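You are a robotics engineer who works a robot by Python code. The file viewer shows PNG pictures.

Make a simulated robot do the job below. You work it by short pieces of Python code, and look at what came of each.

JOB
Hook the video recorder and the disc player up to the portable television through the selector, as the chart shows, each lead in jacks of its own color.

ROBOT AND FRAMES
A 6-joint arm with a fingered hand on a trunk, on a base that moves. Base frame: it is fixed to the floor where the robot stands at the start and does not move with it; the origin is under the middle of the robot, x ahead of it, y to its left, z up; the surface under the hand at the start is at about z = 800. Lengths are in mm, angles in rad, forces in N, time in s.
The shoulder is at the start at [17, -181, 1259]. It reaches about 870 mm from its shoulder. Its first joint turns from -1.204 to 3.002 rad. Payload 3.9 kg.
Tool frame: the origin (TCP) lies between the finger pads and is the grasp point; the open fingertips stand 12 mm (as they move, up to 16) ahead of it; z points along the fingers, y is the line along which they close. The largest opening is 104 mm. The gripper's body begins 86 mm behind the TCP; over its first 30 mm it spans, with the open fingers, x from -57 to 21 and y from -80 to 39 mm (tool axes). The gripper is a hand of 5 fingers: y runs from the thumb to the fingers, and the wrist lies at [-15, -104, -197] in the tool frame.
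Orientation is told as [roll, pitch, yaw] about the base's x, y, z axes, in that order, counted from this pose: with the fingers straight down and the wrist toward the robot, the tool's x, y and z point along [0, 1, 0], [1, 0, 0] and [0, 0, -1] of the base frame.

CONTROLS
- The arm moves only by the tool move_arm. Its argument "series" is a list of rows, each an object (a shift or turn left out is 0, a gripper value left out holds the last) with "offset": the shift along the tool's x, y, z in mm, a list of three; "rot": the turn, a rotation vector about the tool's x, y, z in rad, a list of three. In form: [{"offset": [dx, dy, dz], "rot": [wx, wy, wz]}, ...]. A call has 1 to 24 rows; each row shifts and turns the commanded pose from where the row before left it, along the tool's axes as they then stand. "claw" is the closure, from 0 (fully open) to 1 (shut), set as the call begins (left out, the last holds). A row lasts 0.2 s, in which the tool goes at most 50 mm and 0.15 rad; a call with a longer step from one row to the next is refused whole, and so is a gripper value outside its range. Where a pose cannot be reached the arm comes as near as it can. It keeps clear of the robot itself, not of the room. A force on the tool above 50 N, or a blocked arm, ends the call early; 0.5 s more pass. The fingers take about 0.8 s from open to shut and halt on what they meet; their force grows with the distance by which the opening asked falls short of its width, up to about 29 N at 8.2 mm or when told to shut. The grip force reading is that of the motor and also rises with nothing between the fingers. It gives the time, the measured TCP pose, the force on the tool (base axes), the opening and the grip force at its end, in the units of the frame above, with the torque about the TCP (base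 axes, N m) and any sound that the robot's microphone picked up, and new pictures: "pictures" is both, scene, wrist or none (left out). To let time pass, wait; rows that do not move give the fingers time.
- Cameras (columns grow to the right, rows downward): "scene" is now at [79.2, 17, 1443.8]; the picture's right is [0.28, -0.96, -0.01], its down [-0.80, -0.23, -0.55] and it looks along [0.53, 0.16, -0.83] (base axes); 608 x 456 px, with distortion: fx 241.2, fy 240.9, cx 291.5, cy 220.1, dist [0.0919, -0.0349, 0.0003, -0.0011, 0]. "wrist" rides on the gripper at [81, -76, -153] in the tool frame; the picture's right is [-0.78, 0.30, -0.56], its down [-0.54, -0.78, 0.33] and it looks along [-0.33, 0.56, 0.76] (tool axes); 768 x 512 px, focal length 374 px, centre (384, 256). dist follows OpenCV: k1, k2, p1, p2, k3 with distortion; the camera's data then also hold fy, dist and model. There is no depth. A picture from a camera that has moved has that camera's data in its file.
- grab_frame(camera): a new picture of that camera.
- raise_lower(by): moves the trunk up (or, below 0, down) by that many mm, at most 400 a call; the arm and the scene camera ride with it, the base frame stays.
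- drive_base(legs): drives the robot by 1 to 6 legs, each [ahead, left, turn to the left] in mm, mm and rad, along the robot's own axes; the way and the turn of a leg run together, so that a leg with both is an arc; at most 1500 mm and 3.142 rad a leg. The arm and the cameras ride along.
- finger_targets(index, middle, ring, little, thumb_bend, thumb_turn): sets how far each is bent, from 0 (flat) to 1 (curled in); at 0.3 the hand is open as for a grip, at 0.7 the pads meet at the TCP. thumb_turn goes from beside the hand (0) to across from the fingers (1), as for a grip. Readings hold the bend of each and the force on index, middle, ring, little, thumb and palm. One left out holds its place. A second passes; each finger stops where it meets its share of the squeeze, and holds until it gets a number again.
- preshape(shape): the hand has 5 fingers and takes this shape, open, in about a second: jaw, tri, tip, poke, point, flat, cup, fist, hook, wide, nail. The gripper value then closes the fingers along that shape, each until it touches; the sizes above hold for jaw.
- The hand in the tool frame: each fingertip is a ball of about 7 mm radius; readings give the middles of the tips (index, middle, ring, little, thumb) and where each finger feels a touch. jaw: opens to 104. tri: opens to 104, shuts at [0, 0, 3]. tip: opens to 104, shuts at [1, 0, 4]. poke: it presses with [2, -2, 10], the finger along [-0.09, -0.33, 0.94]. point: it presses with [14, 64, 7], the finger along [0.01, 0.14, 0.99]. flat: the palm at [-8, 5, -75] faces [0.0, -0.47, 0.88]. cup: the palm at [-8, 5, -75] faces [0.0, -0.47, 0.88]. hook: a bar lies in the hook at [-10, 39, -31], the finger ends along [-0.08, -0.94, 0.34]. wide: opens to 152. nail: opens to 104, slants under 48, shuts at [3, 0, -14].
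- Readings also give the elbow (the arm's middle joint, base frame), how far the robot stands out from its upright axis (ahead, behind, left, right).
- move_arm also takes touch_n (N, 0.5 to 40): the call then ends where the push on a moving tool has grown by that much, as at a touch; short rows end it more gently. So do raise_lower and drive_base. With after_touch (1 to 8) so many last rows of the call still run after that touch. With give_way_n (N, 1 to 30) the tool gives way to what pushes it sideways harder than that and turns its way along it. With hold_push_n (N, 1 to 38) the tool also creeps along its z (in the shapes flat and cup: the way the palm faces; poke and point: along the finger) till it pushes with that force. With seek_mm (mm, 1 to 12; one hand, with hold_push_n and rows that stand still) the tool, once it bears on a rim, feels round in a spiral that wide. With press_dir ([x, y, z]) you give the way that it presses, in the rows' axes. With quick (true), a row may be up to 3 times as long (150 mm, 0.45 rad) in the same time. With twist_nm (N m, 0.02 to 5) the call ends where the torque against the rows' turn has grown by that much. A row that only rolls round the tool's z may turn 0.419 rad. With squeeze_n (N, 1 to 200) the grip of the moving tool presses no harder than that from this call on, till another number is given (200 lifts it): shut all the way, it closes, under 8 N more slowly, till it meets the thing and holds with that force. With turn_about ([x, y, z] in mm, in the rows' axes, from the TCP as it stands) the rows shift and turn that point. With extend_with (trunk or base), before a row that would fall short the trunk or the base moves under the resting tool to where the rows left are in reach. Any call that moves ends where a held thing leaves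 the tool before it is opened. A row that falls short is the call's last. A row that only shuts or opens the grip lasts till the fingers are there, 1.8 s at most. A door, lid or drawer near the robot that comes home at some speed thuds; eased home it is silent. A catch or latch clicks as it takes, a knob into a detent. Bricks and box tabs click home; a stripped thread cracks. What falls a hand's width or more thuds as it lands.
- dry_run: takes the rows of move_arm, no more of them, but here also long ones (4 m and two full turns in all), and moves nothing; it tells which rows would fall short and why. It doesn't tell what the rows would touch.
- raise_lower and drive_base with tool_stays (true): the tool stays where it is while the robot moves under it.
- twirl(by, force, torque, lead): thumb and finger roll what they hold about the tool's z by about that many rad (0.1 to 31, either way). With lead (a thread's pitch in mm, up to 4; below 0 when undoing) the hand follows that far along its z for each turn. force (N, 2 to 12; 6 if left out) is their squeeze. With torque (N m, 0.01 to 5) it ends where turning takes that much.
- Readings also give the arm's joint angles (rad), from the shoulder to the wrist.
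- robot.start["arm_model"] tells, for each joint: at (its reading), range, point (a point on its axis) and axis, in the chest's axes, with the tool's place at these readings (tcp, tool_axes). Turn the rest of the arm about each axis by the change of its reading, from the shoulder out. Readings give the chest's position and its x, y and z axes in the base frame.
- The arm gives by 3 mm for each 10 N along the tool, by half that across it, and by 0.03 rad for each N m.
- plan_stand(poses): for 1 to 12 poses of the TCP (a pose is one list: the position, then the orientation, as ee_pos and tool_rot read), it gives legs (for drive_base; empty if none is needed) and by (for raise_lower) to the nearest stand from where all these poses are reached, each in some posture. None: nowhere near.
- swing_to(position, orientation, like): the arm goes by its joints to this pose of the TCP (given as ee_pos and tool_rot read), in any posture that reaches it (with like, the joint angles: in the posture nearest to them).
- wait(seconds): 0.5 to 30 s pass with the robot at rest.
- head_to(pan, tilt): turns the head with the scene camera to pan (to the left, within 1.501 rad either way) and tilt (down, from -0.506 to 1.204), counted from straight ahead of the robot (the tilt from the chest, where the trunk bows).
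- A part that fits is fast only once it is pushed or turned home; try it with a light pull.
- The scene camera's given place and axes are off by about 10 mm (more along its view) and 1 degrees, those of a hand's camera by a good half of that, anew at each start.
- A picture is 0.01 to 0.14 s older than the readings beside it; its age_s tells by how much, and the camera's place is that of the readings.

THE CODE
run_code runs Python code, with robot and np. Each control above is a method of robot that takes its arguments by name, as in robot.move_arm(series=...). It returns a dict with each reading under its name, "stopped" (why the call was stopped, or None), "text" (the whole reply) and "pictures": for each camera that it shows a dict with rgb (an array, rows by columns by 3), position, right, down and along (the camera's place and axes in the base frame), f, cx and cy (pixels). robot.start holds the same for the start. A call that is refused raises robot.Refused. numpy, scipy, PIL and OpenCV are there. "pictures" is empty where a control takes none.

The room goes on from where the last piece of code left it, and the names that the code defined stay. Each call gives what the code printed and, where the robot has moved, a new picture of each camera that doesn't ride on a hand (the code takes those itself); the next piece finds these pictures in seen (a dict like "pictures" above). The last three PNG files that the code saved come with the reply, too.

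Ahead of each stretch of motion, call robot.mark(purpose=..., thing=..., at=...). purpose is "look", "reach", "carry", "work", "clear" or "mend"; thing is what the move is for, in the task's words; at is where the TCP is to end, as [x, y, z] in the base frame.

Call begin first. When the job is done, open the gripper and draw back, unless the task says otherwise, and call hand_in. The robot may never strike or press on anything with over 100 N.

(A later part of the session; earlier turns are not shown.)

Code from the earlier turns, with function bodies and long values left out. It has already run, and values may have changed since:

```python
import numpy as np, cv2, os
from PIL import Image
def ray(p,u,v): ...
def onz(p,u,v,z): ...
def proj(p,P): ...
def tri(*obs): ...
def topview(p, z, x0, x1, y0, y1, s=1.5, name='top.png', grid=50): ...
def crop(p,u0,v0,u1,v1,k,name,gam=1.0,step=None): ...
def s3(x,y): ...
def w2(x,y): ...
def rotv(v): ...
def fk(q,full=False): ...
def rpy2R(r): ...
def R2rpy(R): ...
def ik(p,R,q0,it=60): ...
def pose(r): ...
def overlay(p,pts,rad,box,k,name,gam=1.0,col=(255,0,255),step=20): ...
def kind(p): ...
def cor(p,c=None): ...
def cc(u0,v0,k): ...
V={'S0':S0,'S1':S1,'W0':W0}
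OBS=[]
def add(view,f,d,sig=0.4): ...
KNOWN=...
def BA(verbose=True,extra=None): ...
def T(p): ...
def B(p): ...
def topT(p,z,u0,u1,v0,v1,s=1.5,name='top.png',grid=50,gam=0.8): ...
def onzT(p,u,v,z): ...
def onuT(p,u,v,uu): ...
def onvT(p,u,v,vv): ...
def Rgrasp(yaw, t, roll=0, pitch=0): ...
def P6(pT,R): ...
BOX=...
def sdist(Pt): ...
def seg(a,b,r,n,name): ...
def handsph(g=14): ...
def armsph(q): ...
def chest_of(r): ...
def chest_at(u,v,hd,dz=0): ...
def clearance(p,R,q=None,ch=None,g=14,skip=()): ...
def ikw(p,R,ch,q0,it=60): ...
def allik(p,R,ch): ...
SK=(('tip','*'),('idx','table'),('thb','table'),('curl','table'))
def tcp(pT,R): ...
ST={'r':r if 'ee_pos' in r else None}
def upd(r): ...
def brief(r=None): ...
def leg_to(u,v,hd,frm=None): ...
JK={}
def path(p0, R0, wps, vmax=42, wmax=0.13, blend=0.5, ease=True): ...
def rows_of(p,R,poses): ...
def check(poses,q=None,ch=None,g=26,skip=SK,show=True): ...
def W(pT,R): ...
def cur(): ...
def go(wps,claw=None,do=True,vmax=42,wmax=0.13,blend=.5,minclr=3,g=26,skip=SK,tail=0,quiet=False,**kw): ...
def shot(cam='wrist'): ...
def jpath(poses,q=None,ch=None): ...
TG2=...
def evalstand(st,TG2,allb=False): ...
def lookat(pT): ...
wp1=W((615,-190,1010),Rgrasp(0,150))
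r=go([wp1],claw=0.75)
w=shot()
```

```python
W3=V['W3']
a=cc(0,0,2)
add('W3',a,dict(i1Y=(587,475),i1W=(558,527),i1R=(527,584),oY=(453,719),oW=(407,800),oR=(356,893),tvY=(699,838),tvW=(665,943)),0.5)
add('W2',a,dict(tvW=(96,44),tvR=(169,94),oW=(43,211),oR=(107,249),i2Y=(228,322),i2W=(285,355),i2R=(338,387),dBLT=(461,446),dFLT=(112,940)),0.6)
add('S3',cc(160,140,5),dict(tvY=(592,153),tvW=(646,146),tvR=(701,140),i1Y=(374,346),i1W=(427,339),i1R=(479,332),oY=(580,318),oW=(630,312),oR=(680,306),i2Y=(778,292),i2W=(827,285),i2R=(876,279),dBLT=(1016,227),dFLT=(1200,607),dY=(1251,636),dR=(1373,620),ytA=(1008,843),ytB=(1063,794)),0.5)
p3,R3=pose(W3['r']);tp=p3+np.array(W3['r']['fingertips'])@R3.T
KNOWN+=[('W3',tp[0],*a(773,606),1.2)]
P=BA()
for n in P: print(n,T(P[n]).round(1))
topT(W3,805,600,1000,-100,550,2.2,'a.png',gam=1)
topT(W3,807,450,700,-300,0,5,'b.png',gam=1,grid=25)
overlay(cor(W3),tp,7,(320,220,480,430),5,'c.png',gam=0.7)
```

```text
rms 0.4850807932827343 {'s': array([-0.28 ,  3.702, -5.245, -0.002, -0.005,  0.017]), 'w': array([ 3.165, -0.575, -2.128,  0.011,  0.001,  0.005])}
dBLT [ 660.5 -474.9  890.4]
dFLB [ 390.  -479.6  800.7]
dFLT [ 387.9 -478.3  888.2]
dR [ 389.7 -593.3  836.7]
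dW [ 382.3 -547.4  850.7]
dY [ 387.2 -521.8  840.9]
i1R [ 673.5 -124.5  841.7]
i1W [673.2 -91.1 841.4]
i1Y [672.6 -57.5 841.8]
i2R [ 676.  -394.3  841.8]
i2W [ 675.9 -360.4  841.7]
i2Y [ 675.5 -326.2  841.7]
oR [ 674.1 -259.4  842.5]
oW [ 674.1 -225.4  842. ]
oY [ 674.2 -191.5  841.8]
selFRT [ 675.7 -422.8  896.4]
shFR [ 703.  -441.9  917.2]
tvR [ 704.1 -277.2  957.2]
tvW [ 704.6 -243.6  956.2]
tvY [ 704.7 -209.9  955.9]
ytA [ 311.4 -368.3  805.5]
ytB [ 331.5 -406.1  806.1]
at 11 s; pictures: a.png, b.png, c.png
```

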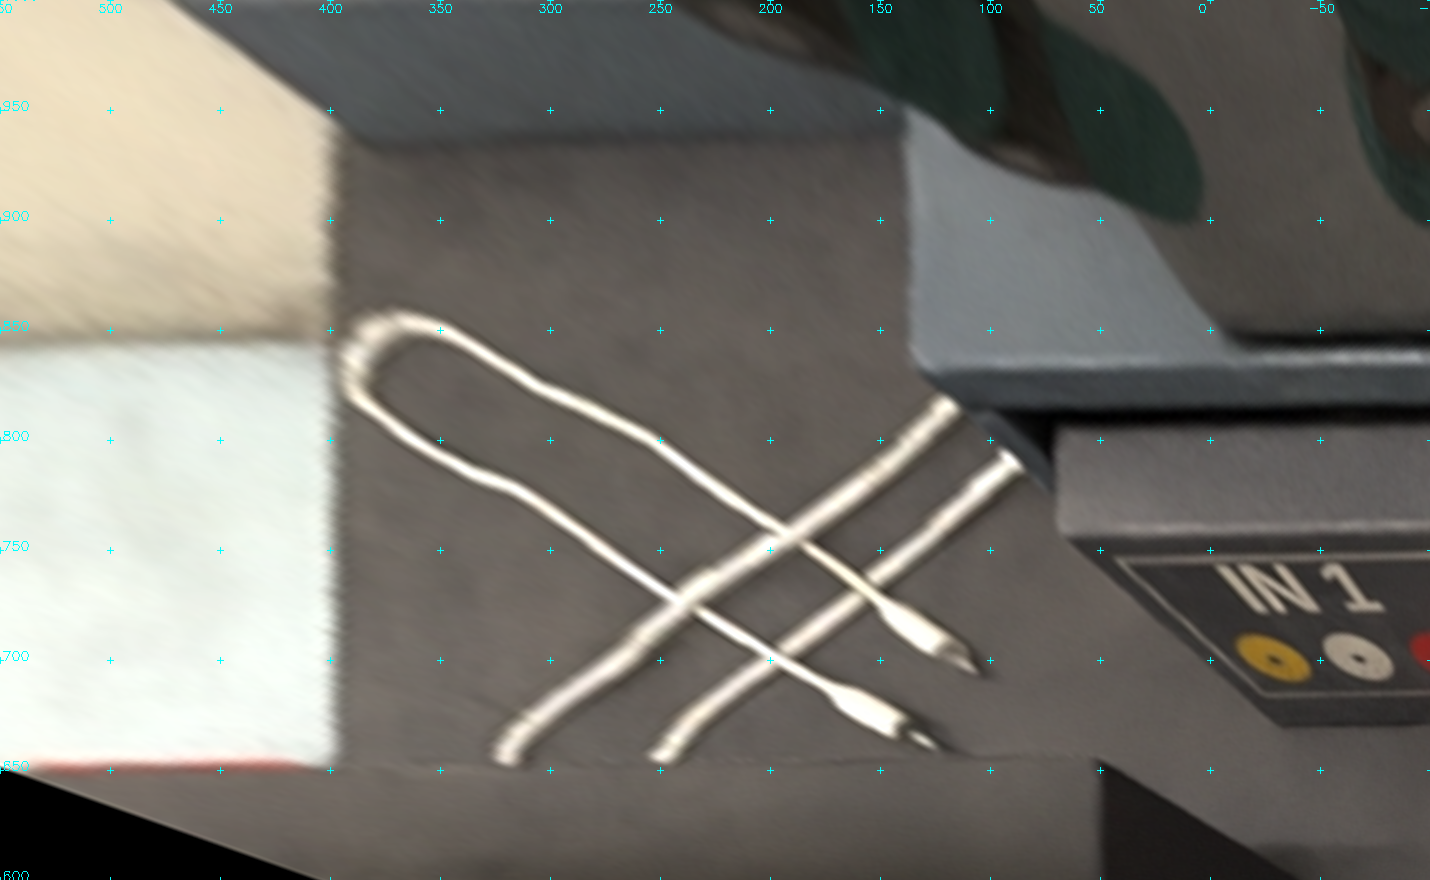

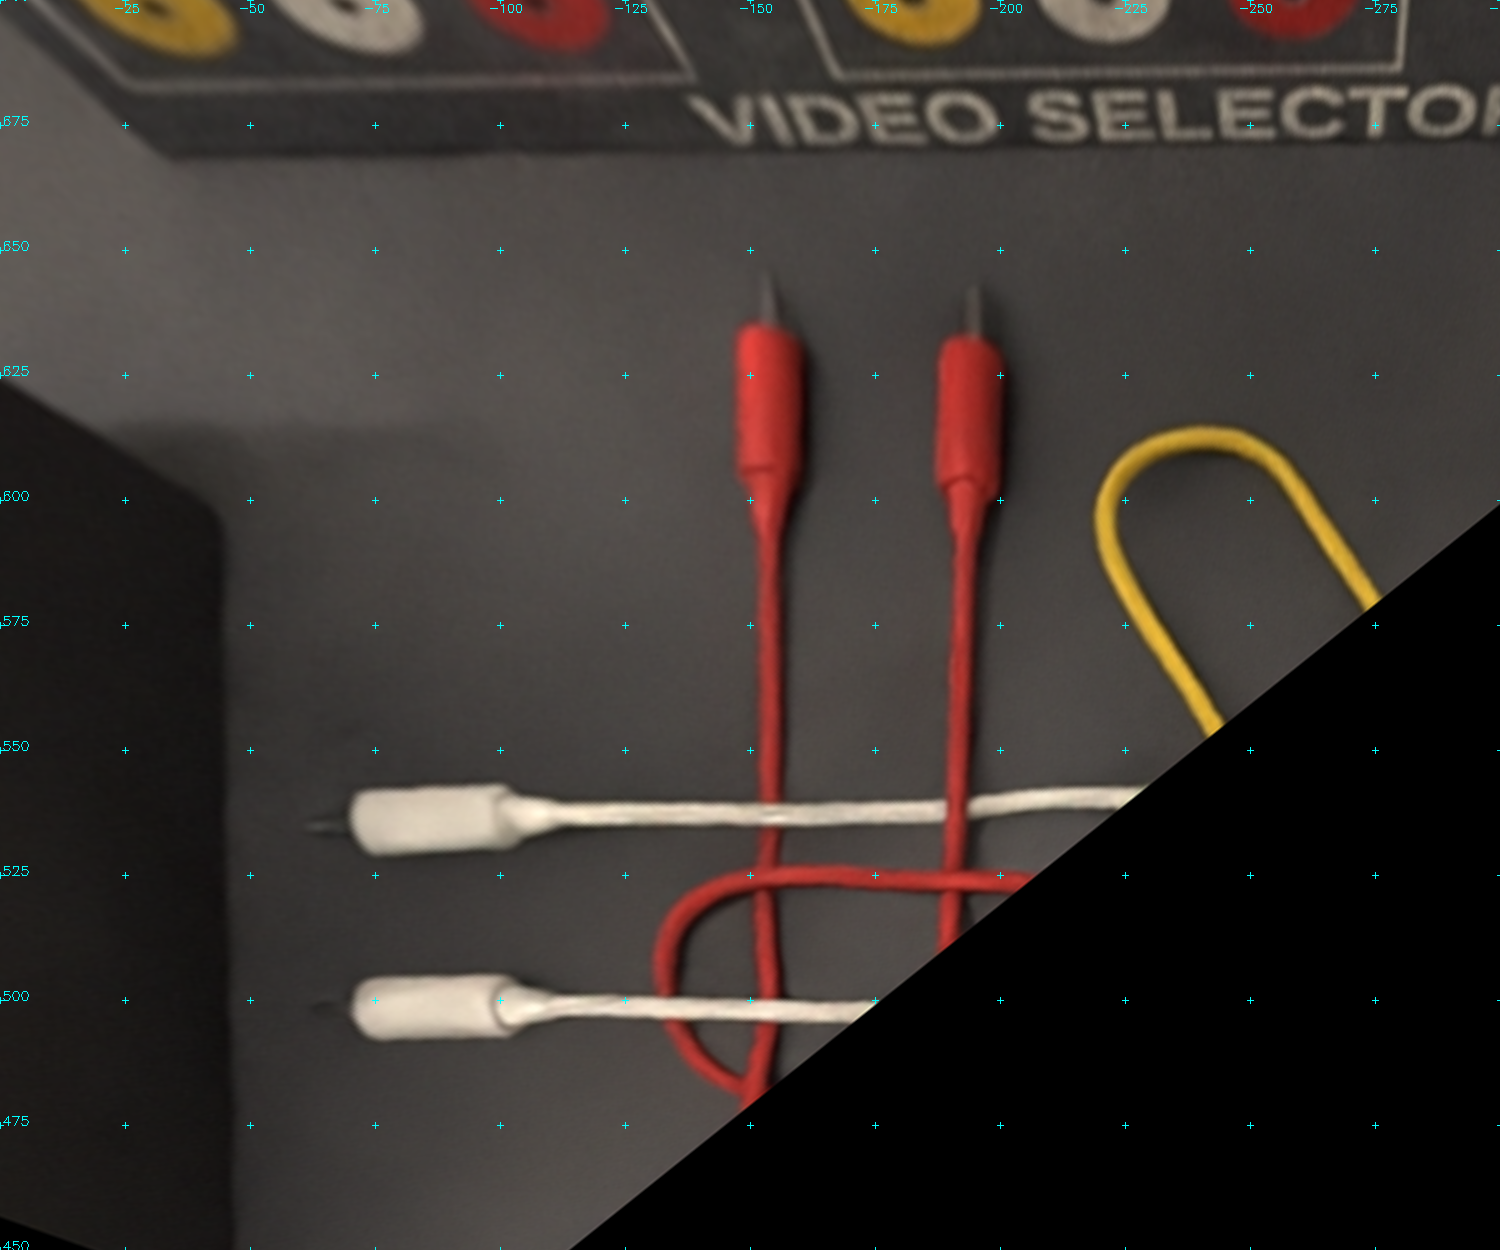

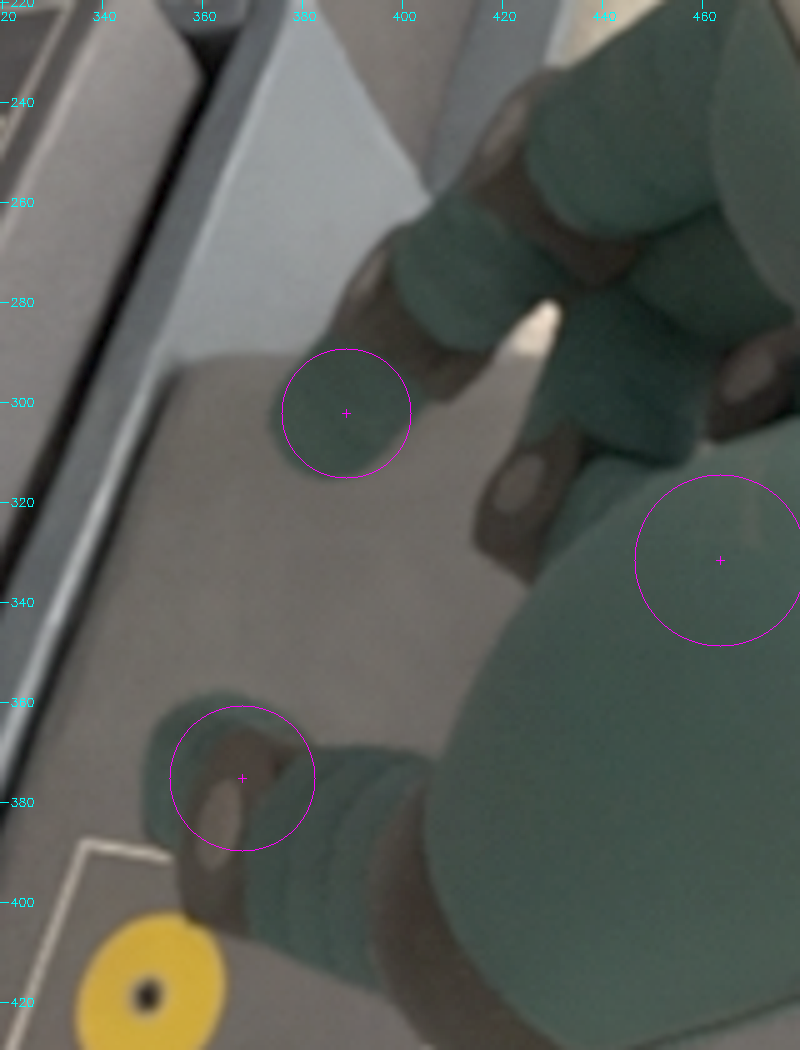

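```python
def updJK():
    for n in JK:
        if n in P and n[0] in 'iot': JK[n]=T(P[n])
updJK()
BOX['sel']=([673,-423,800],[900,-29,896]);BOX['shelf']=([701,-444,800],[950,-12,917]);BOX['tv']=([704,-390,915],[945,-100,1172]);BOX['rec']=([327,-44,800],[600,315,893])
Rg=Rgrasp(-0.02,138)
wp=W((612,-194,843),Rg)
robot.mark(purpose='reach',thing='red lead, first plug',at=tcp((614,-194,807),Rg).tolist())
r=go([wp]);print(r['fingertips'])
w=shot();crop(w,0,0,768,512,2,'a.png',gam=0.85,step=50)
topT(w,806,570,670,-250,-120,10,'b.png',gam=0.8,grid=10)
```

```text
rows 6 ik err 0.0 jump 0.14 q end [ 0.08  0.21  0.    1.91  0.59 -1.08 -1.4 ] [(54.0, 'curl', 'sel', 5), (69.0, 'curl', 'tv', 0), (80.0, 'curl', 'shelf', 4), (82.0, 'cam', 'table', 5)]
t 12.9 stop: None | pinch [ 609.5 -193.4  842.7] F [-0.2 -0.7  0.1] M [-0.03  0.01  0.01] gap 24.3 grip 0.0 ff [0.0, 0.0, 0.0, 0.0, 0.1, 0.0] 
   q [ 0.07  0.2   0.    1.92  0.57 -1.1  -1.4 ] base [  44. -147.] 0.348 chest z 1258.3
   >> joints allow a turn about the tool's z of: [0.698, -1.745]
   miss [-2.5  0.6 -0.3] [-0.006  0.005  0.001]
[[0.6, 19.7, 3.9], [-9.7, -3.8, -47.6], [-24.0, -6.8, -55.9], [-36.6, -8.7, -62.6], [-0.9, -20.9, 3.0]]
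at 13 s; pictures: scene, a.png, b.png
```

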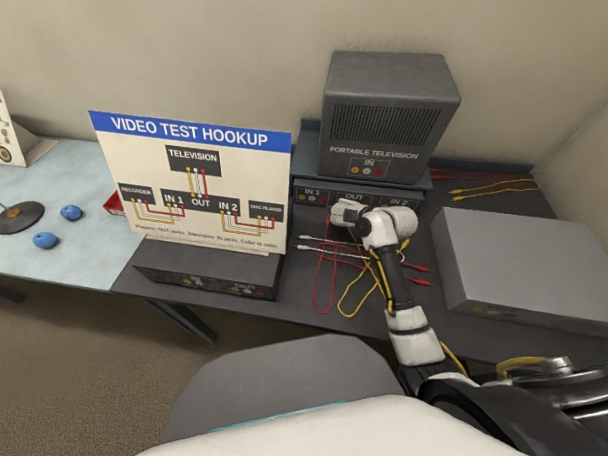

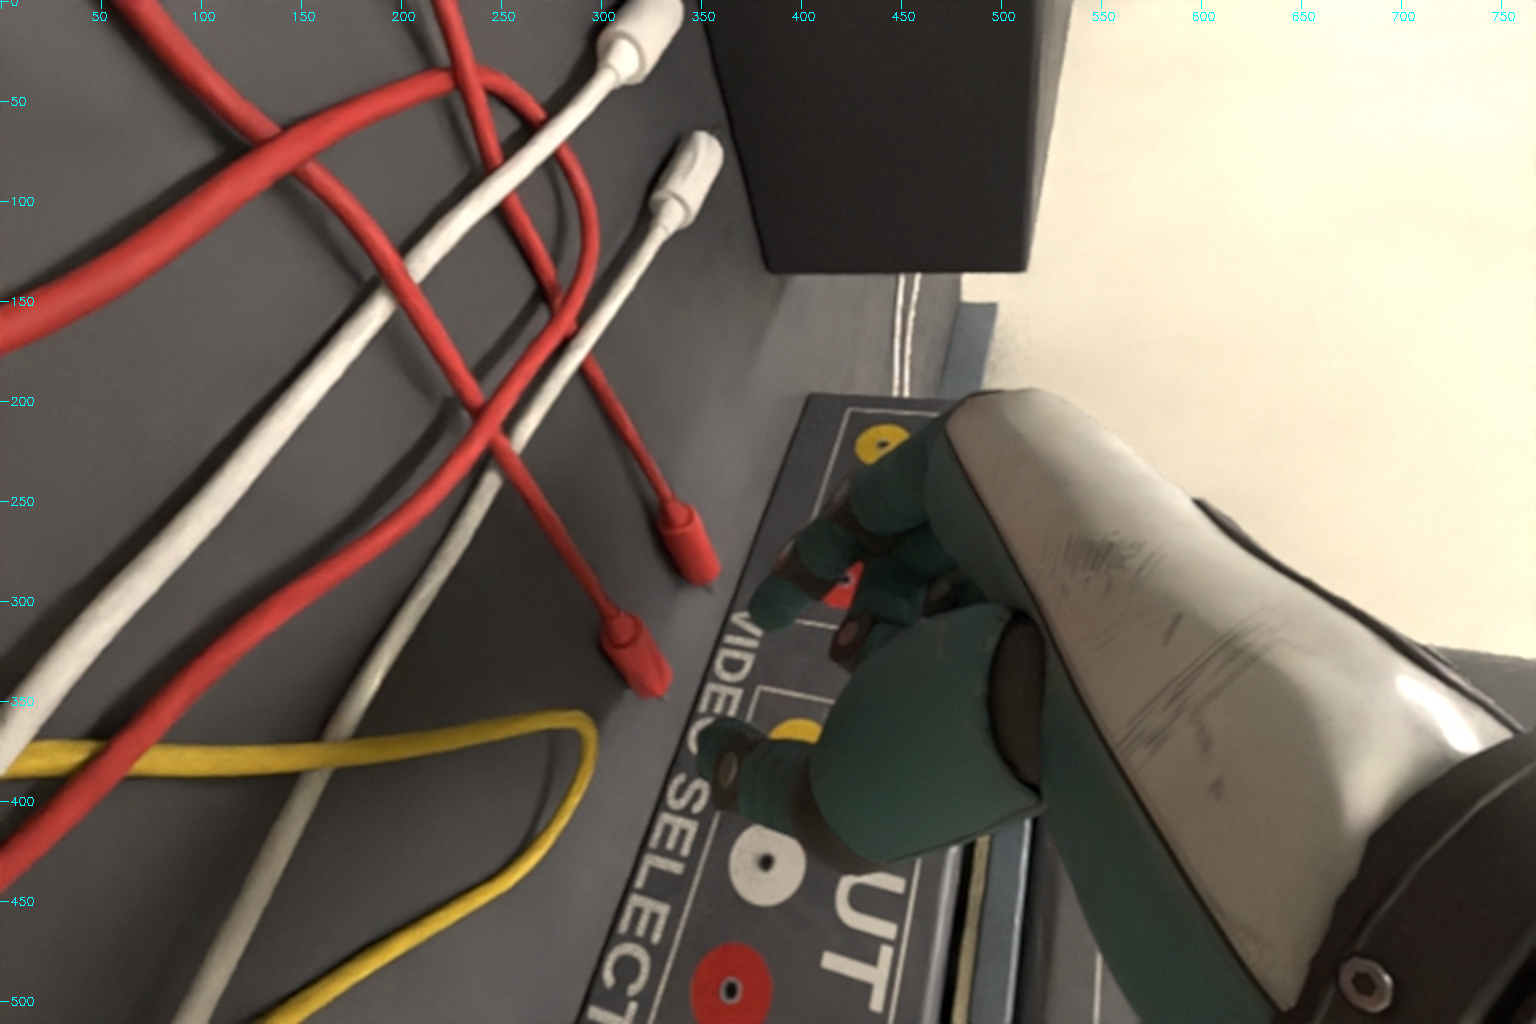

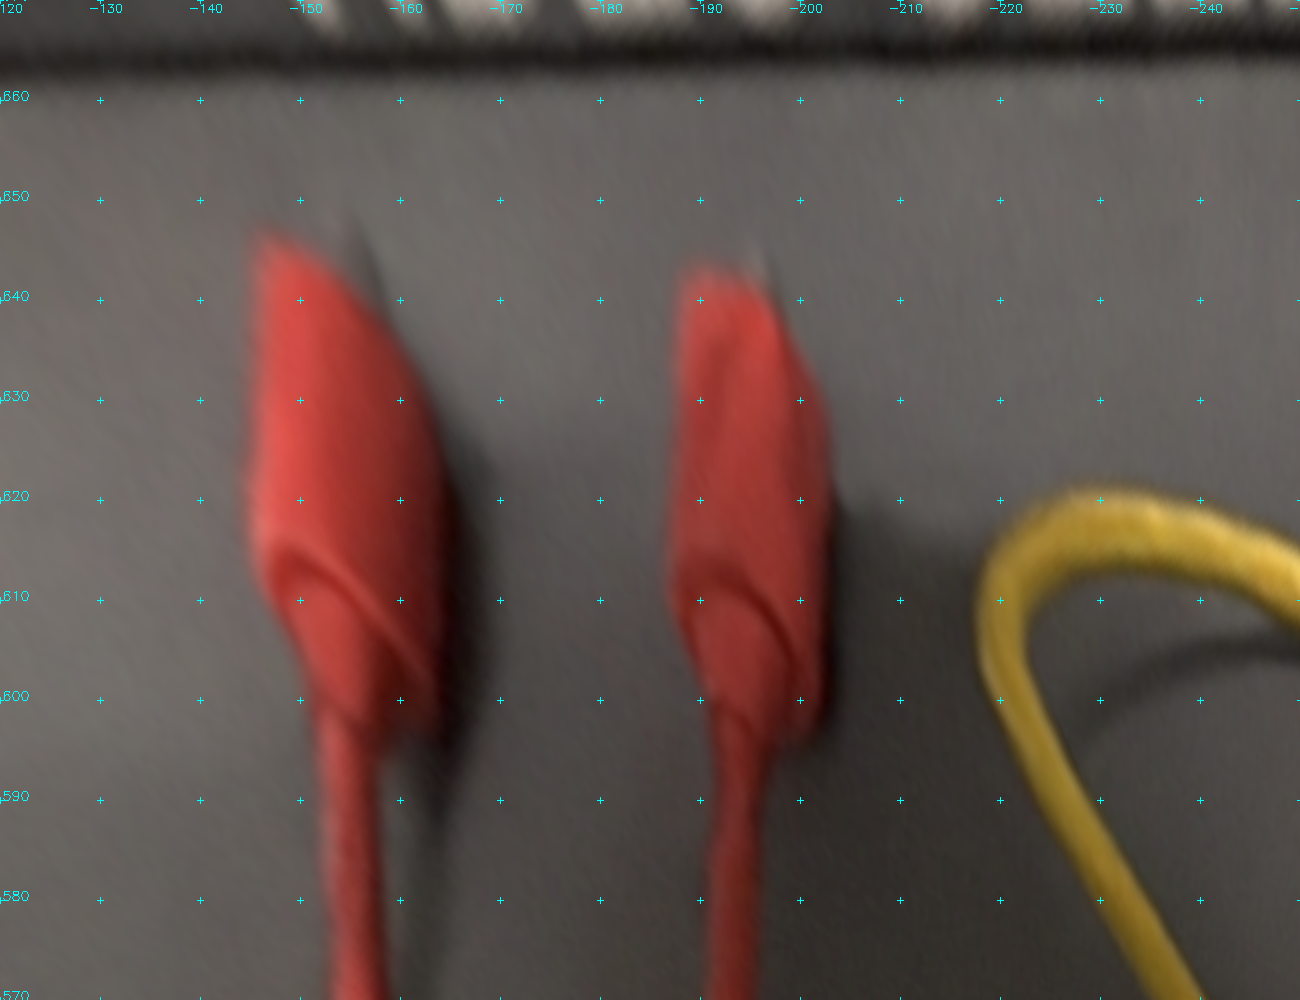

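```python
from scipy import ndimage as ndi
def hole(p,n=None,uv=None,win=5):
    c=cor(p)
    if uv is None: uv=proj(c,B(JK[n]))[0]
    dist=np.linalg.norm(B(JK[n])-c['position']);sg=max(0.9,1.1*p['f']/dist)
    x,y=int(round(uv[0])),int(round(uv[1]));m=24
    if not(8<x<p['rgb'].shape[1]-8 and 8<y<p['rgb'].shape[0]-8): return None
    im=np.pad(p['rgb'].astype(float)@[.6,.3,.1],m,mode='edge')[y:y+2*m+1,x:x+2*m+1]
    L=ndi.gaussian_laplace(im,sg)*sg*sg;Lu=ndi.zoom(L[m-win-2:m+win+3,m-win-2:m+win+3],1,order=1)
    k=np.unravel_index(np.argmax(L[m-win:m+win+1,m-win:m+win+1]),(2*win+1,)*2);j,i=k[0]+m-win,k[1]+m-win
    dx=(L[j,i-1]-L[j,i+1])/(2*(L[j,i-1]-2*L[j,i]+L[j,i+1]));dy=(L[j-1,i]-L[j+1,i])/(2*(L[j-1,i]-2*L[j,i]+L[j+1,i]))
    return np.array([x+i-m+dx,y+j-m+dy]),L[j,i],uv
def addholes(p,names,sig=0.35):
    for n in names:
        h_=hole(p,n)
        if h_ is None: print(n,'out');continue
        print(p['name'],n,h_[0].round(1),'off',(h_[0]-h_[2]).round(1),'str',round(h_[1]))
        OBS[:]=[o for o in OBS if not(o[0]==p['name'] and o[1]==n)];OBS.append((p['name'],n,*h_[0],sig))
addholes(V['W4'],['oW','oR','i1Y']);addholes(W3,['i1Y','i1W','i1R','oY','oW','oR','tvY','tvW'])
def struct(X):
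    ns=['i1Y','i1W','i1R','oY','oW','oR','i2Y','i2W','i2R'];A=np.array([X[n] for n in ns]);out=[(A[:,2]-A[:,2].mean())/0.15]
    k=np.array([0,1,2,4,5,6,8,9,10.]);M=np.c_[np.ones(9),k]
    out.append(((A[:,:2]-M@np.linalg.lstsq(M,A[:,:2],rcond=None)[0])/0.3).ravel())
    A=np.array([X[n] for n in('tvY','tvW','tvR')]);out+=[(A[:,2]-A[:,2].mean())/0.15,(A[0]+A[2]-2*A[1])/0.2]
    return np.concatenate(out)
P=BA(extra=struct);updJK()
for n in JK: print(n,JK[n].round(1))
PL,PR,PIN=26.5,6.0,10.0
def plugwire(c,a):
    a=a/np.linalg.norm(a);e1=np.cross(a,[0,0,1.]);e1/=np.linalg.norm(e1);e2=np.cross(a,e1);th=np.linspace(0,2*np.pi,25)[:,None]
    ring=lambda s,r:c+a*s+r*(np.cos(th)*e1+np.sin(th)*e2)
    return [ring(PL/2,PR),ring(-PL/2,PR),ring(PL/2+PIN,1.5),ring(-PL/2-10,2.3),np.array([c-a*(PL/2+10),c+a*(PL/2+PIN)])]
def showplug(p,cT,aT,name,half=45,k=8,gam=.75,extra=()):
    c=cor(p);u,v=proj(c,B(cT))[0];box=(int(u)-half,int(v)-half,int(u)+half,int(v)+half)
    im=crop(p,*box,k,None,gam,10)
    for L in plugwire(B(cT),B(aT))+list(extra):
        cv2.polylines(im,[((proj(c,L)-box[:2]+.5)*k).astype(np.int32)],False,(0,255,0),1)
    if name: Image.fromarray(im).save(name)
    return im
def ax(yaw,pitch=0): return np.array([np.cos(yaw)*np.cos(pitch),np.sin(yaw)*np.cos(pitch),np.sin(pitch)])
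Image.fromarray(np.hstack([showplug(V[k],(617,-194.5,806),ax(-.03),None) for k in('W3','W4')])).save('a.png')
```

```text
W4 oW [383.7 429.5] off [-0.4  2.4] str 52
W4 oR [365.1 495.7] off [-1.7  4.1] str 40
W4 i1Y [441.  221.8] off [-1.   1.6] str 46
W3 i1Y [292.7 236.6] off [-0.6 -0.6] str 27
W3 i1W [278.3 263. ] off [-0.4 -0.2] str 45
W3 i1R [262.5 291.5] off [-0.7 -0.3] str 18
W3 oY [225.7 358.7] off [-0.4 -0.4] str 41
W3 oW [203.  400.2] off [-0.3  0.5] str 42
W3 oR [178.2 445.2] off [ 0.6 -1. ] str 22
W3 tvY [349.1 419. ] off [-0.2  0.2] str 58
W3 tvW [332.  472.5] off [-0.4  1.2] str 60
rms 0.9260281172770637 {'s': array([-0.418,  3.551, -4.994, -0.002, -0.004,  0.018]), 'w': array([ 3.528, -2.036, -2.431,  0.007,  0.   ,  0.005])}
i1Y [671.9 -58.1 842. ]
i1W [672.2 -91.6 842. ]
i1R [ 672.5 -125.1  842. ]
oY [ 673.3 -192.   842.1]
oW [ 673.7 -226.1  842.2]
oR [ 674.  -259.7  842. ]
i2Y [ 674.6 -326.8  842. ]
i2W [ 675.  -360.6  842. ]
i2R [ 675.2 -394.3  842. ]
tvY [ 703.1 -210.4  957. ]
dY [ 387. -524.  839.]
rY [327.  62. 839.]
tvW [ 703.6 -244.3  957. ]
dW [ 387. -558.  839.]
rW [327.  28. 839.]
tvR [ 704.1 -278.   957. ]
dR [ 387. -592.  839.]
rR [327.  -6. 839.]
at 13 s; pictures: a.png
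```

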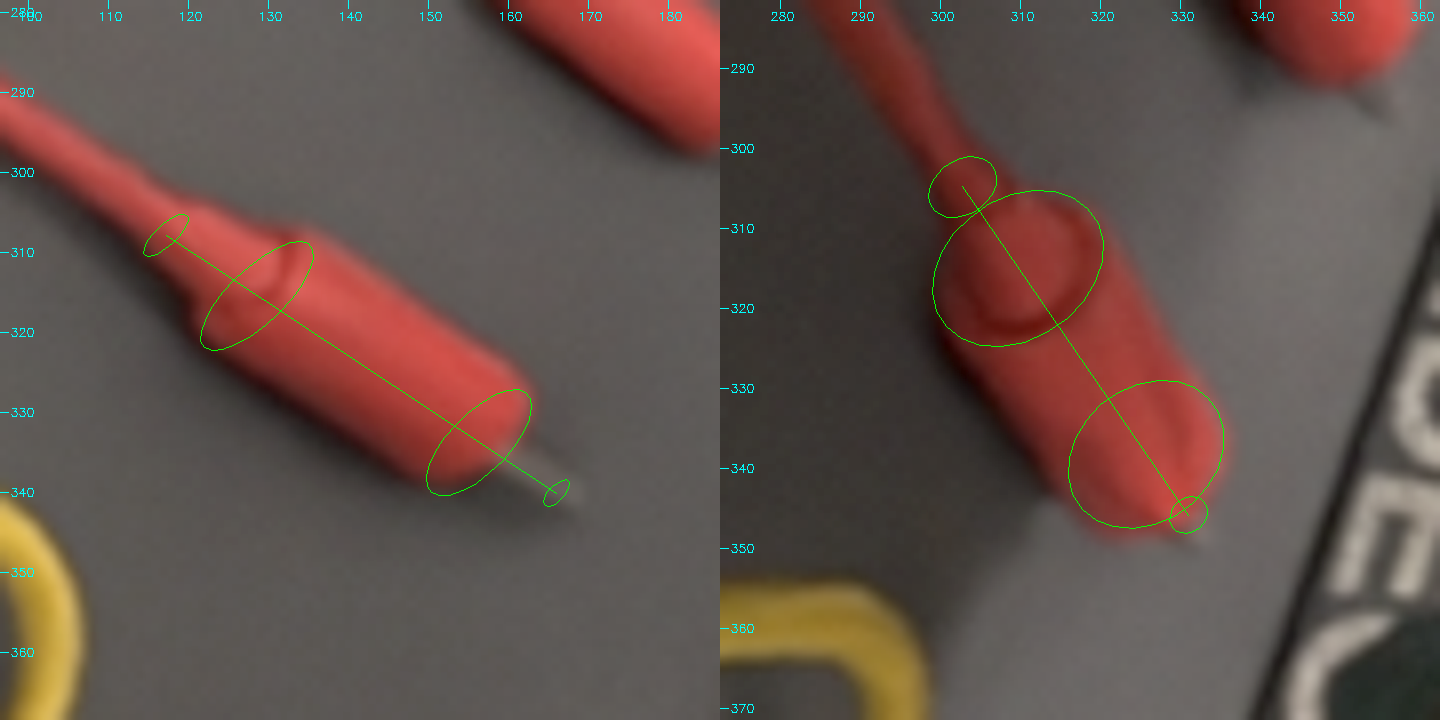

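```python
PL,PR,PIN=28,6.5,12
Rg=Rgrasp(-0.03,138)
r=go([W((614.5,-194.5,813),Rg)],claw=0.78,vmax=20)
r=go([W((614.5,-194.5,802),Rg)],vmax=3,touch_n=2.5);print(r['fingertips'])
w=shot();showplug(w,(617,-194.5,806.5),ax(-.03),'a.png',half=80,k=6);
```

```text
rows 2 ik err 0.0 jump 0.05 q end [ 0.07  0.19  0.    1.82  0.6  -1.01 -1.46] [(51.0, 'curl', 'sel', 1), (52.0, 'cam', 'table', 1), (79.0, 'curl', 'shelf', 1)]
t 13.7 stop: None | pinch [ 614.6 -195.1  812.7] F [0.  0.4 0.4] M [-0.03 -0.02  0.01] gap 23.5 grip 0.1 ff [0.0, 0.0, 0.1, 0.1, 0.0, 0.0] 
   q [ 0.07  0.18  0.    1.83  0.58 -1.02 -1.46] base [  44. -147.] 0.348 chest z 1258.3
   >> joints allow a turn about the tool's z of: [0.698, -1.745]
   miss [ 0.  -0.6 -0.3] [-0.004 -0.003  0.003]
rows 6 ik err 0.0 jump 0.02 q end [ 0.07  0.19  0.    1.79  0.61 -0.98 -1.48] [(41.0, 'cam', 'table', 5), (51.0, 'curl', 'sel', 0), (79.0, 'curl', 'shelf', 0)]
t 15.4 stop: stopped in row 5: the force on the tool changed by as much as was asked; the commanded pose now lies on the row's line, as far along as the tool got | pinch [ 615.1 -195.5  808.1] F [1.  0.2 0.8] M [ 0.05 -0.01 -0.01] gap 23.0 grip 0.0 ff [0.8, 0.1, 0.0, 0.1, 0.3, 0.1] 
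   q [ 0.07  0.18  0.    1.82  0.6  -1.   -1.47] base [  44. -147.] 0.348 chest z 1258.3
   >> touch: [[3.5, 20.7, 12.9], -, -, -, -]
   >> joints allow a turn about the tool's z of: [0.698, -1.745]
   >> stopped in row 5: the force on the tool changed by as much as was asked; the commanded pose now lies on the row's line, as far along as the tool got
   miss [ 0.5 -1.1  6.1] [ 0.004 -0.001  0.004]
[[-0.1, 19.0, 3.9], [-9.7, -3.8, -47.6], [-24.0, -6.8, -55.9], [-36.6, -8.7, -62.6], [-1.2, -20.0, 3.9]]
at 16 s; pictures: scene, a.png
```

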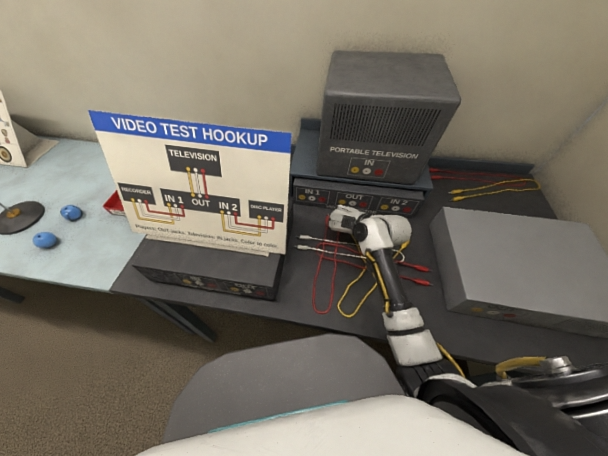

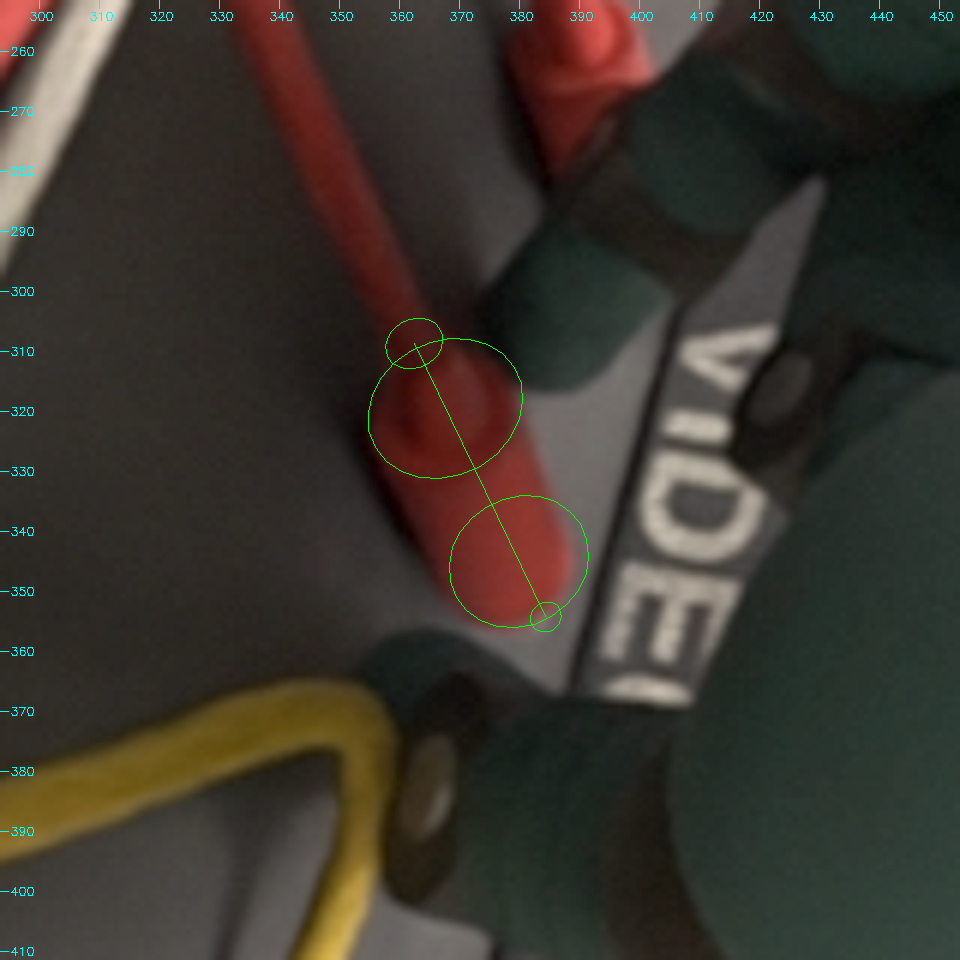

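```python
r=upd(robot.move_arm(series=[{'offset':[0,0,0]}],claw=1.0,squeeze_n=15));brief();print(r['fingertips'])
w=shot();showplug(w,(617,-194.5,806),ax(-.03),'a.png',half=80,k=6);
```

```text
t 16.4 stop: None | pinch [ 613.9 -193.6  809. ] F [0.6 1.5 2.4] M [ 0.06  0.02 -0.03] gap 5.0 grip 15.0 ff [5.8, 0.0, 0.0, 0.0, 3.7, 0.0] 
   q [ 0.07  0.18  0.    1.82  0.6  -1.   -1.47] base [  44. -147.] 0.348 chest z 1258.3
   >> mean force: [-0.16, 0.58, 1.9]
   >> touch: [[2.2, 7.1, 8.0], -, -, -, [1.0, -6.7, 5.2]]
   >> joints allow a turn about the tool's z of: [0.698, -1.745]
[[1.5, 9.9, 5.2], [-8.0, -2.9, -46.7], [-24.8, -7.5, -56.1], [-36.6, -8.7, -62.6], [-0.1, -12.8, 3.2]]
at 17 s; pictures: scene, a.png
```

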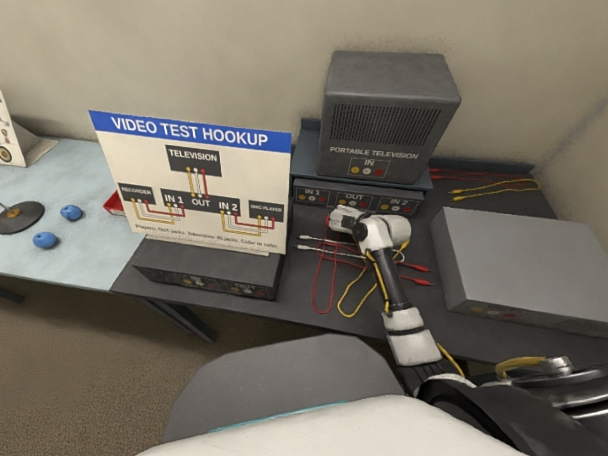

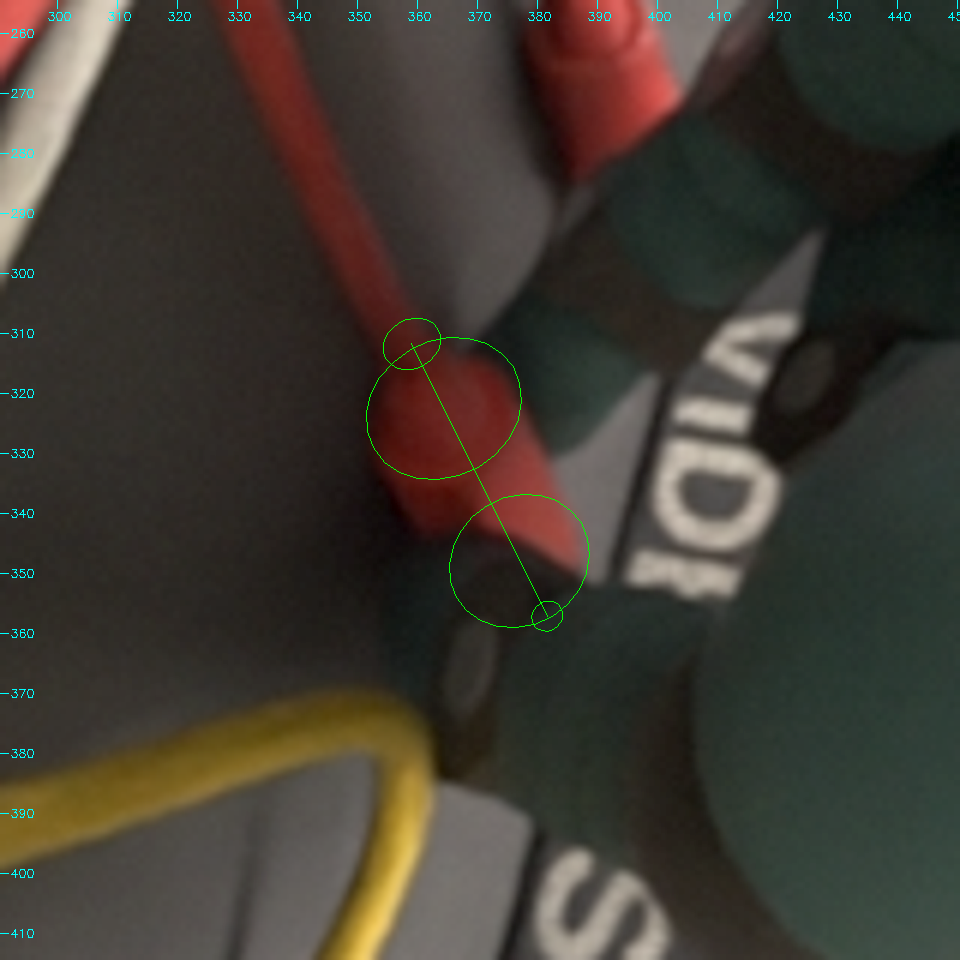

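```python
p_,R_=cur()
HAND={'c':R_.T@(B([617,-194.5,806])-p_),'a':R_.T@B(ax(-.03))};print(HAND)
def Rins(yaw=0.01,roll=0,pitch=0):
    # tool orientation that lines the held plug up with a jack, leaning by roll
    a=HAND['a'];t=np.degrees(np.arctan2(a[2],a[0]));R=Rgrasp(yaw,t,roll,pitch)
    d=B(ax(yaw,np.radians(pitch)));b=R@a;k=np.cross(b,d)
    return rotv(k/max(np.linalg.norm(k),1e-9)*np.arcsin(np.linalg.norm(k)))@R
def Wtip(pT,R): return (B(pT)-R@(HAND['c']+HAND['a']*(PL/2+PIN)),R)
def tipnow():
    p,R=cur();return T(p+R@(HAND['c']+HAND['a']*(PL/2+PIN)))
def showhand(w,name='a.png',half=60,k=8,gam=.7,jack=None):
    p,R=pose(w['r']);ex=[]
    if jack is not None:
        th=np.linspace(0,2*np.pi,25)[:,None]
        ex=[B(JK[jack]+rr*(np.cos(th)*[0,1,0]+np.sin(th)*[0,0,1])) for rr in(2,12)]
    return showplug(w,T(p+R@HAND['c']),T(R@HAND['a']),name,half,k,gam,ex)
Ri=Rins()
pre=Wtip(JK['oR']-[14,0,0],Ri)
robot.mark(purpose='carry',thing='red lead to selector OUT',at=pre[0].tolist())
r=go([(p_+[0,0,30],R_),pre],claw=1.0,squeeze_n=200,vmax=18,g=14);print(r['fingertips'])
w=shot();showhand(w,'a.png',90,6,jack='oR');print(tipnow(),JK['oR'])
s=shot('scene');showhand(s,'b.png',40,12,jack='oR');crop(w,0,0,768,512,2,'c.png',gam=.8)
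```

```text
{'c': array([-0.311, -0.846,  8.338]), 'a': array([-0.744, -0.002,  0.668])}
rows 7 ik err 0.0 jump 0.07 q end [ 0.05  0.49  0.    1.86  0.87 -0.98 -1.41] [(36.0, 'curl', 'sel', 6), (56.0, 'cam', 'table', 0), (62.0, 'curl', 'shelf', 6), (66.0, 'curl', 'tv', 6)]
t 18.4 stop: None | pinch [ 631.5 -259.1  844.6] F [ 0.4  0.7 -0.3] M [ 0.01 -0.01  0.02] gap 4.1 grip 12.7 ff [11.0, 0.1, 0.0, 0.0, 11.1, 0.1] 
   q [ 0.05  0.47  0.    1.87  0.84 -0.99 -1.4 ] base [  44. -147.] 0.348 chest z 1259.6
   >> touch: [[1.7, 5.9, 4.7], -, -, -, [0.9, -5.1, 4.4]]
   >> joints allow a turn about the tool's z of: [1.047, -1.745]
   miss [ 0.6  0.1 -0.4] [-0.002  0.001 -0.006]
[[0.7, 9.6, 3.5], [-9.0, -3.2, -57.8], [-25.3, -5.2, -66.2], [-37.8, -5.6, -71.2], [0.4, -10.9, 3.3]]
[ 660.642 -259.851  841.576] [ 674.023 -259.714  842.049]
at 19 s; pictures: scene, a.png, b.png, c.png
```

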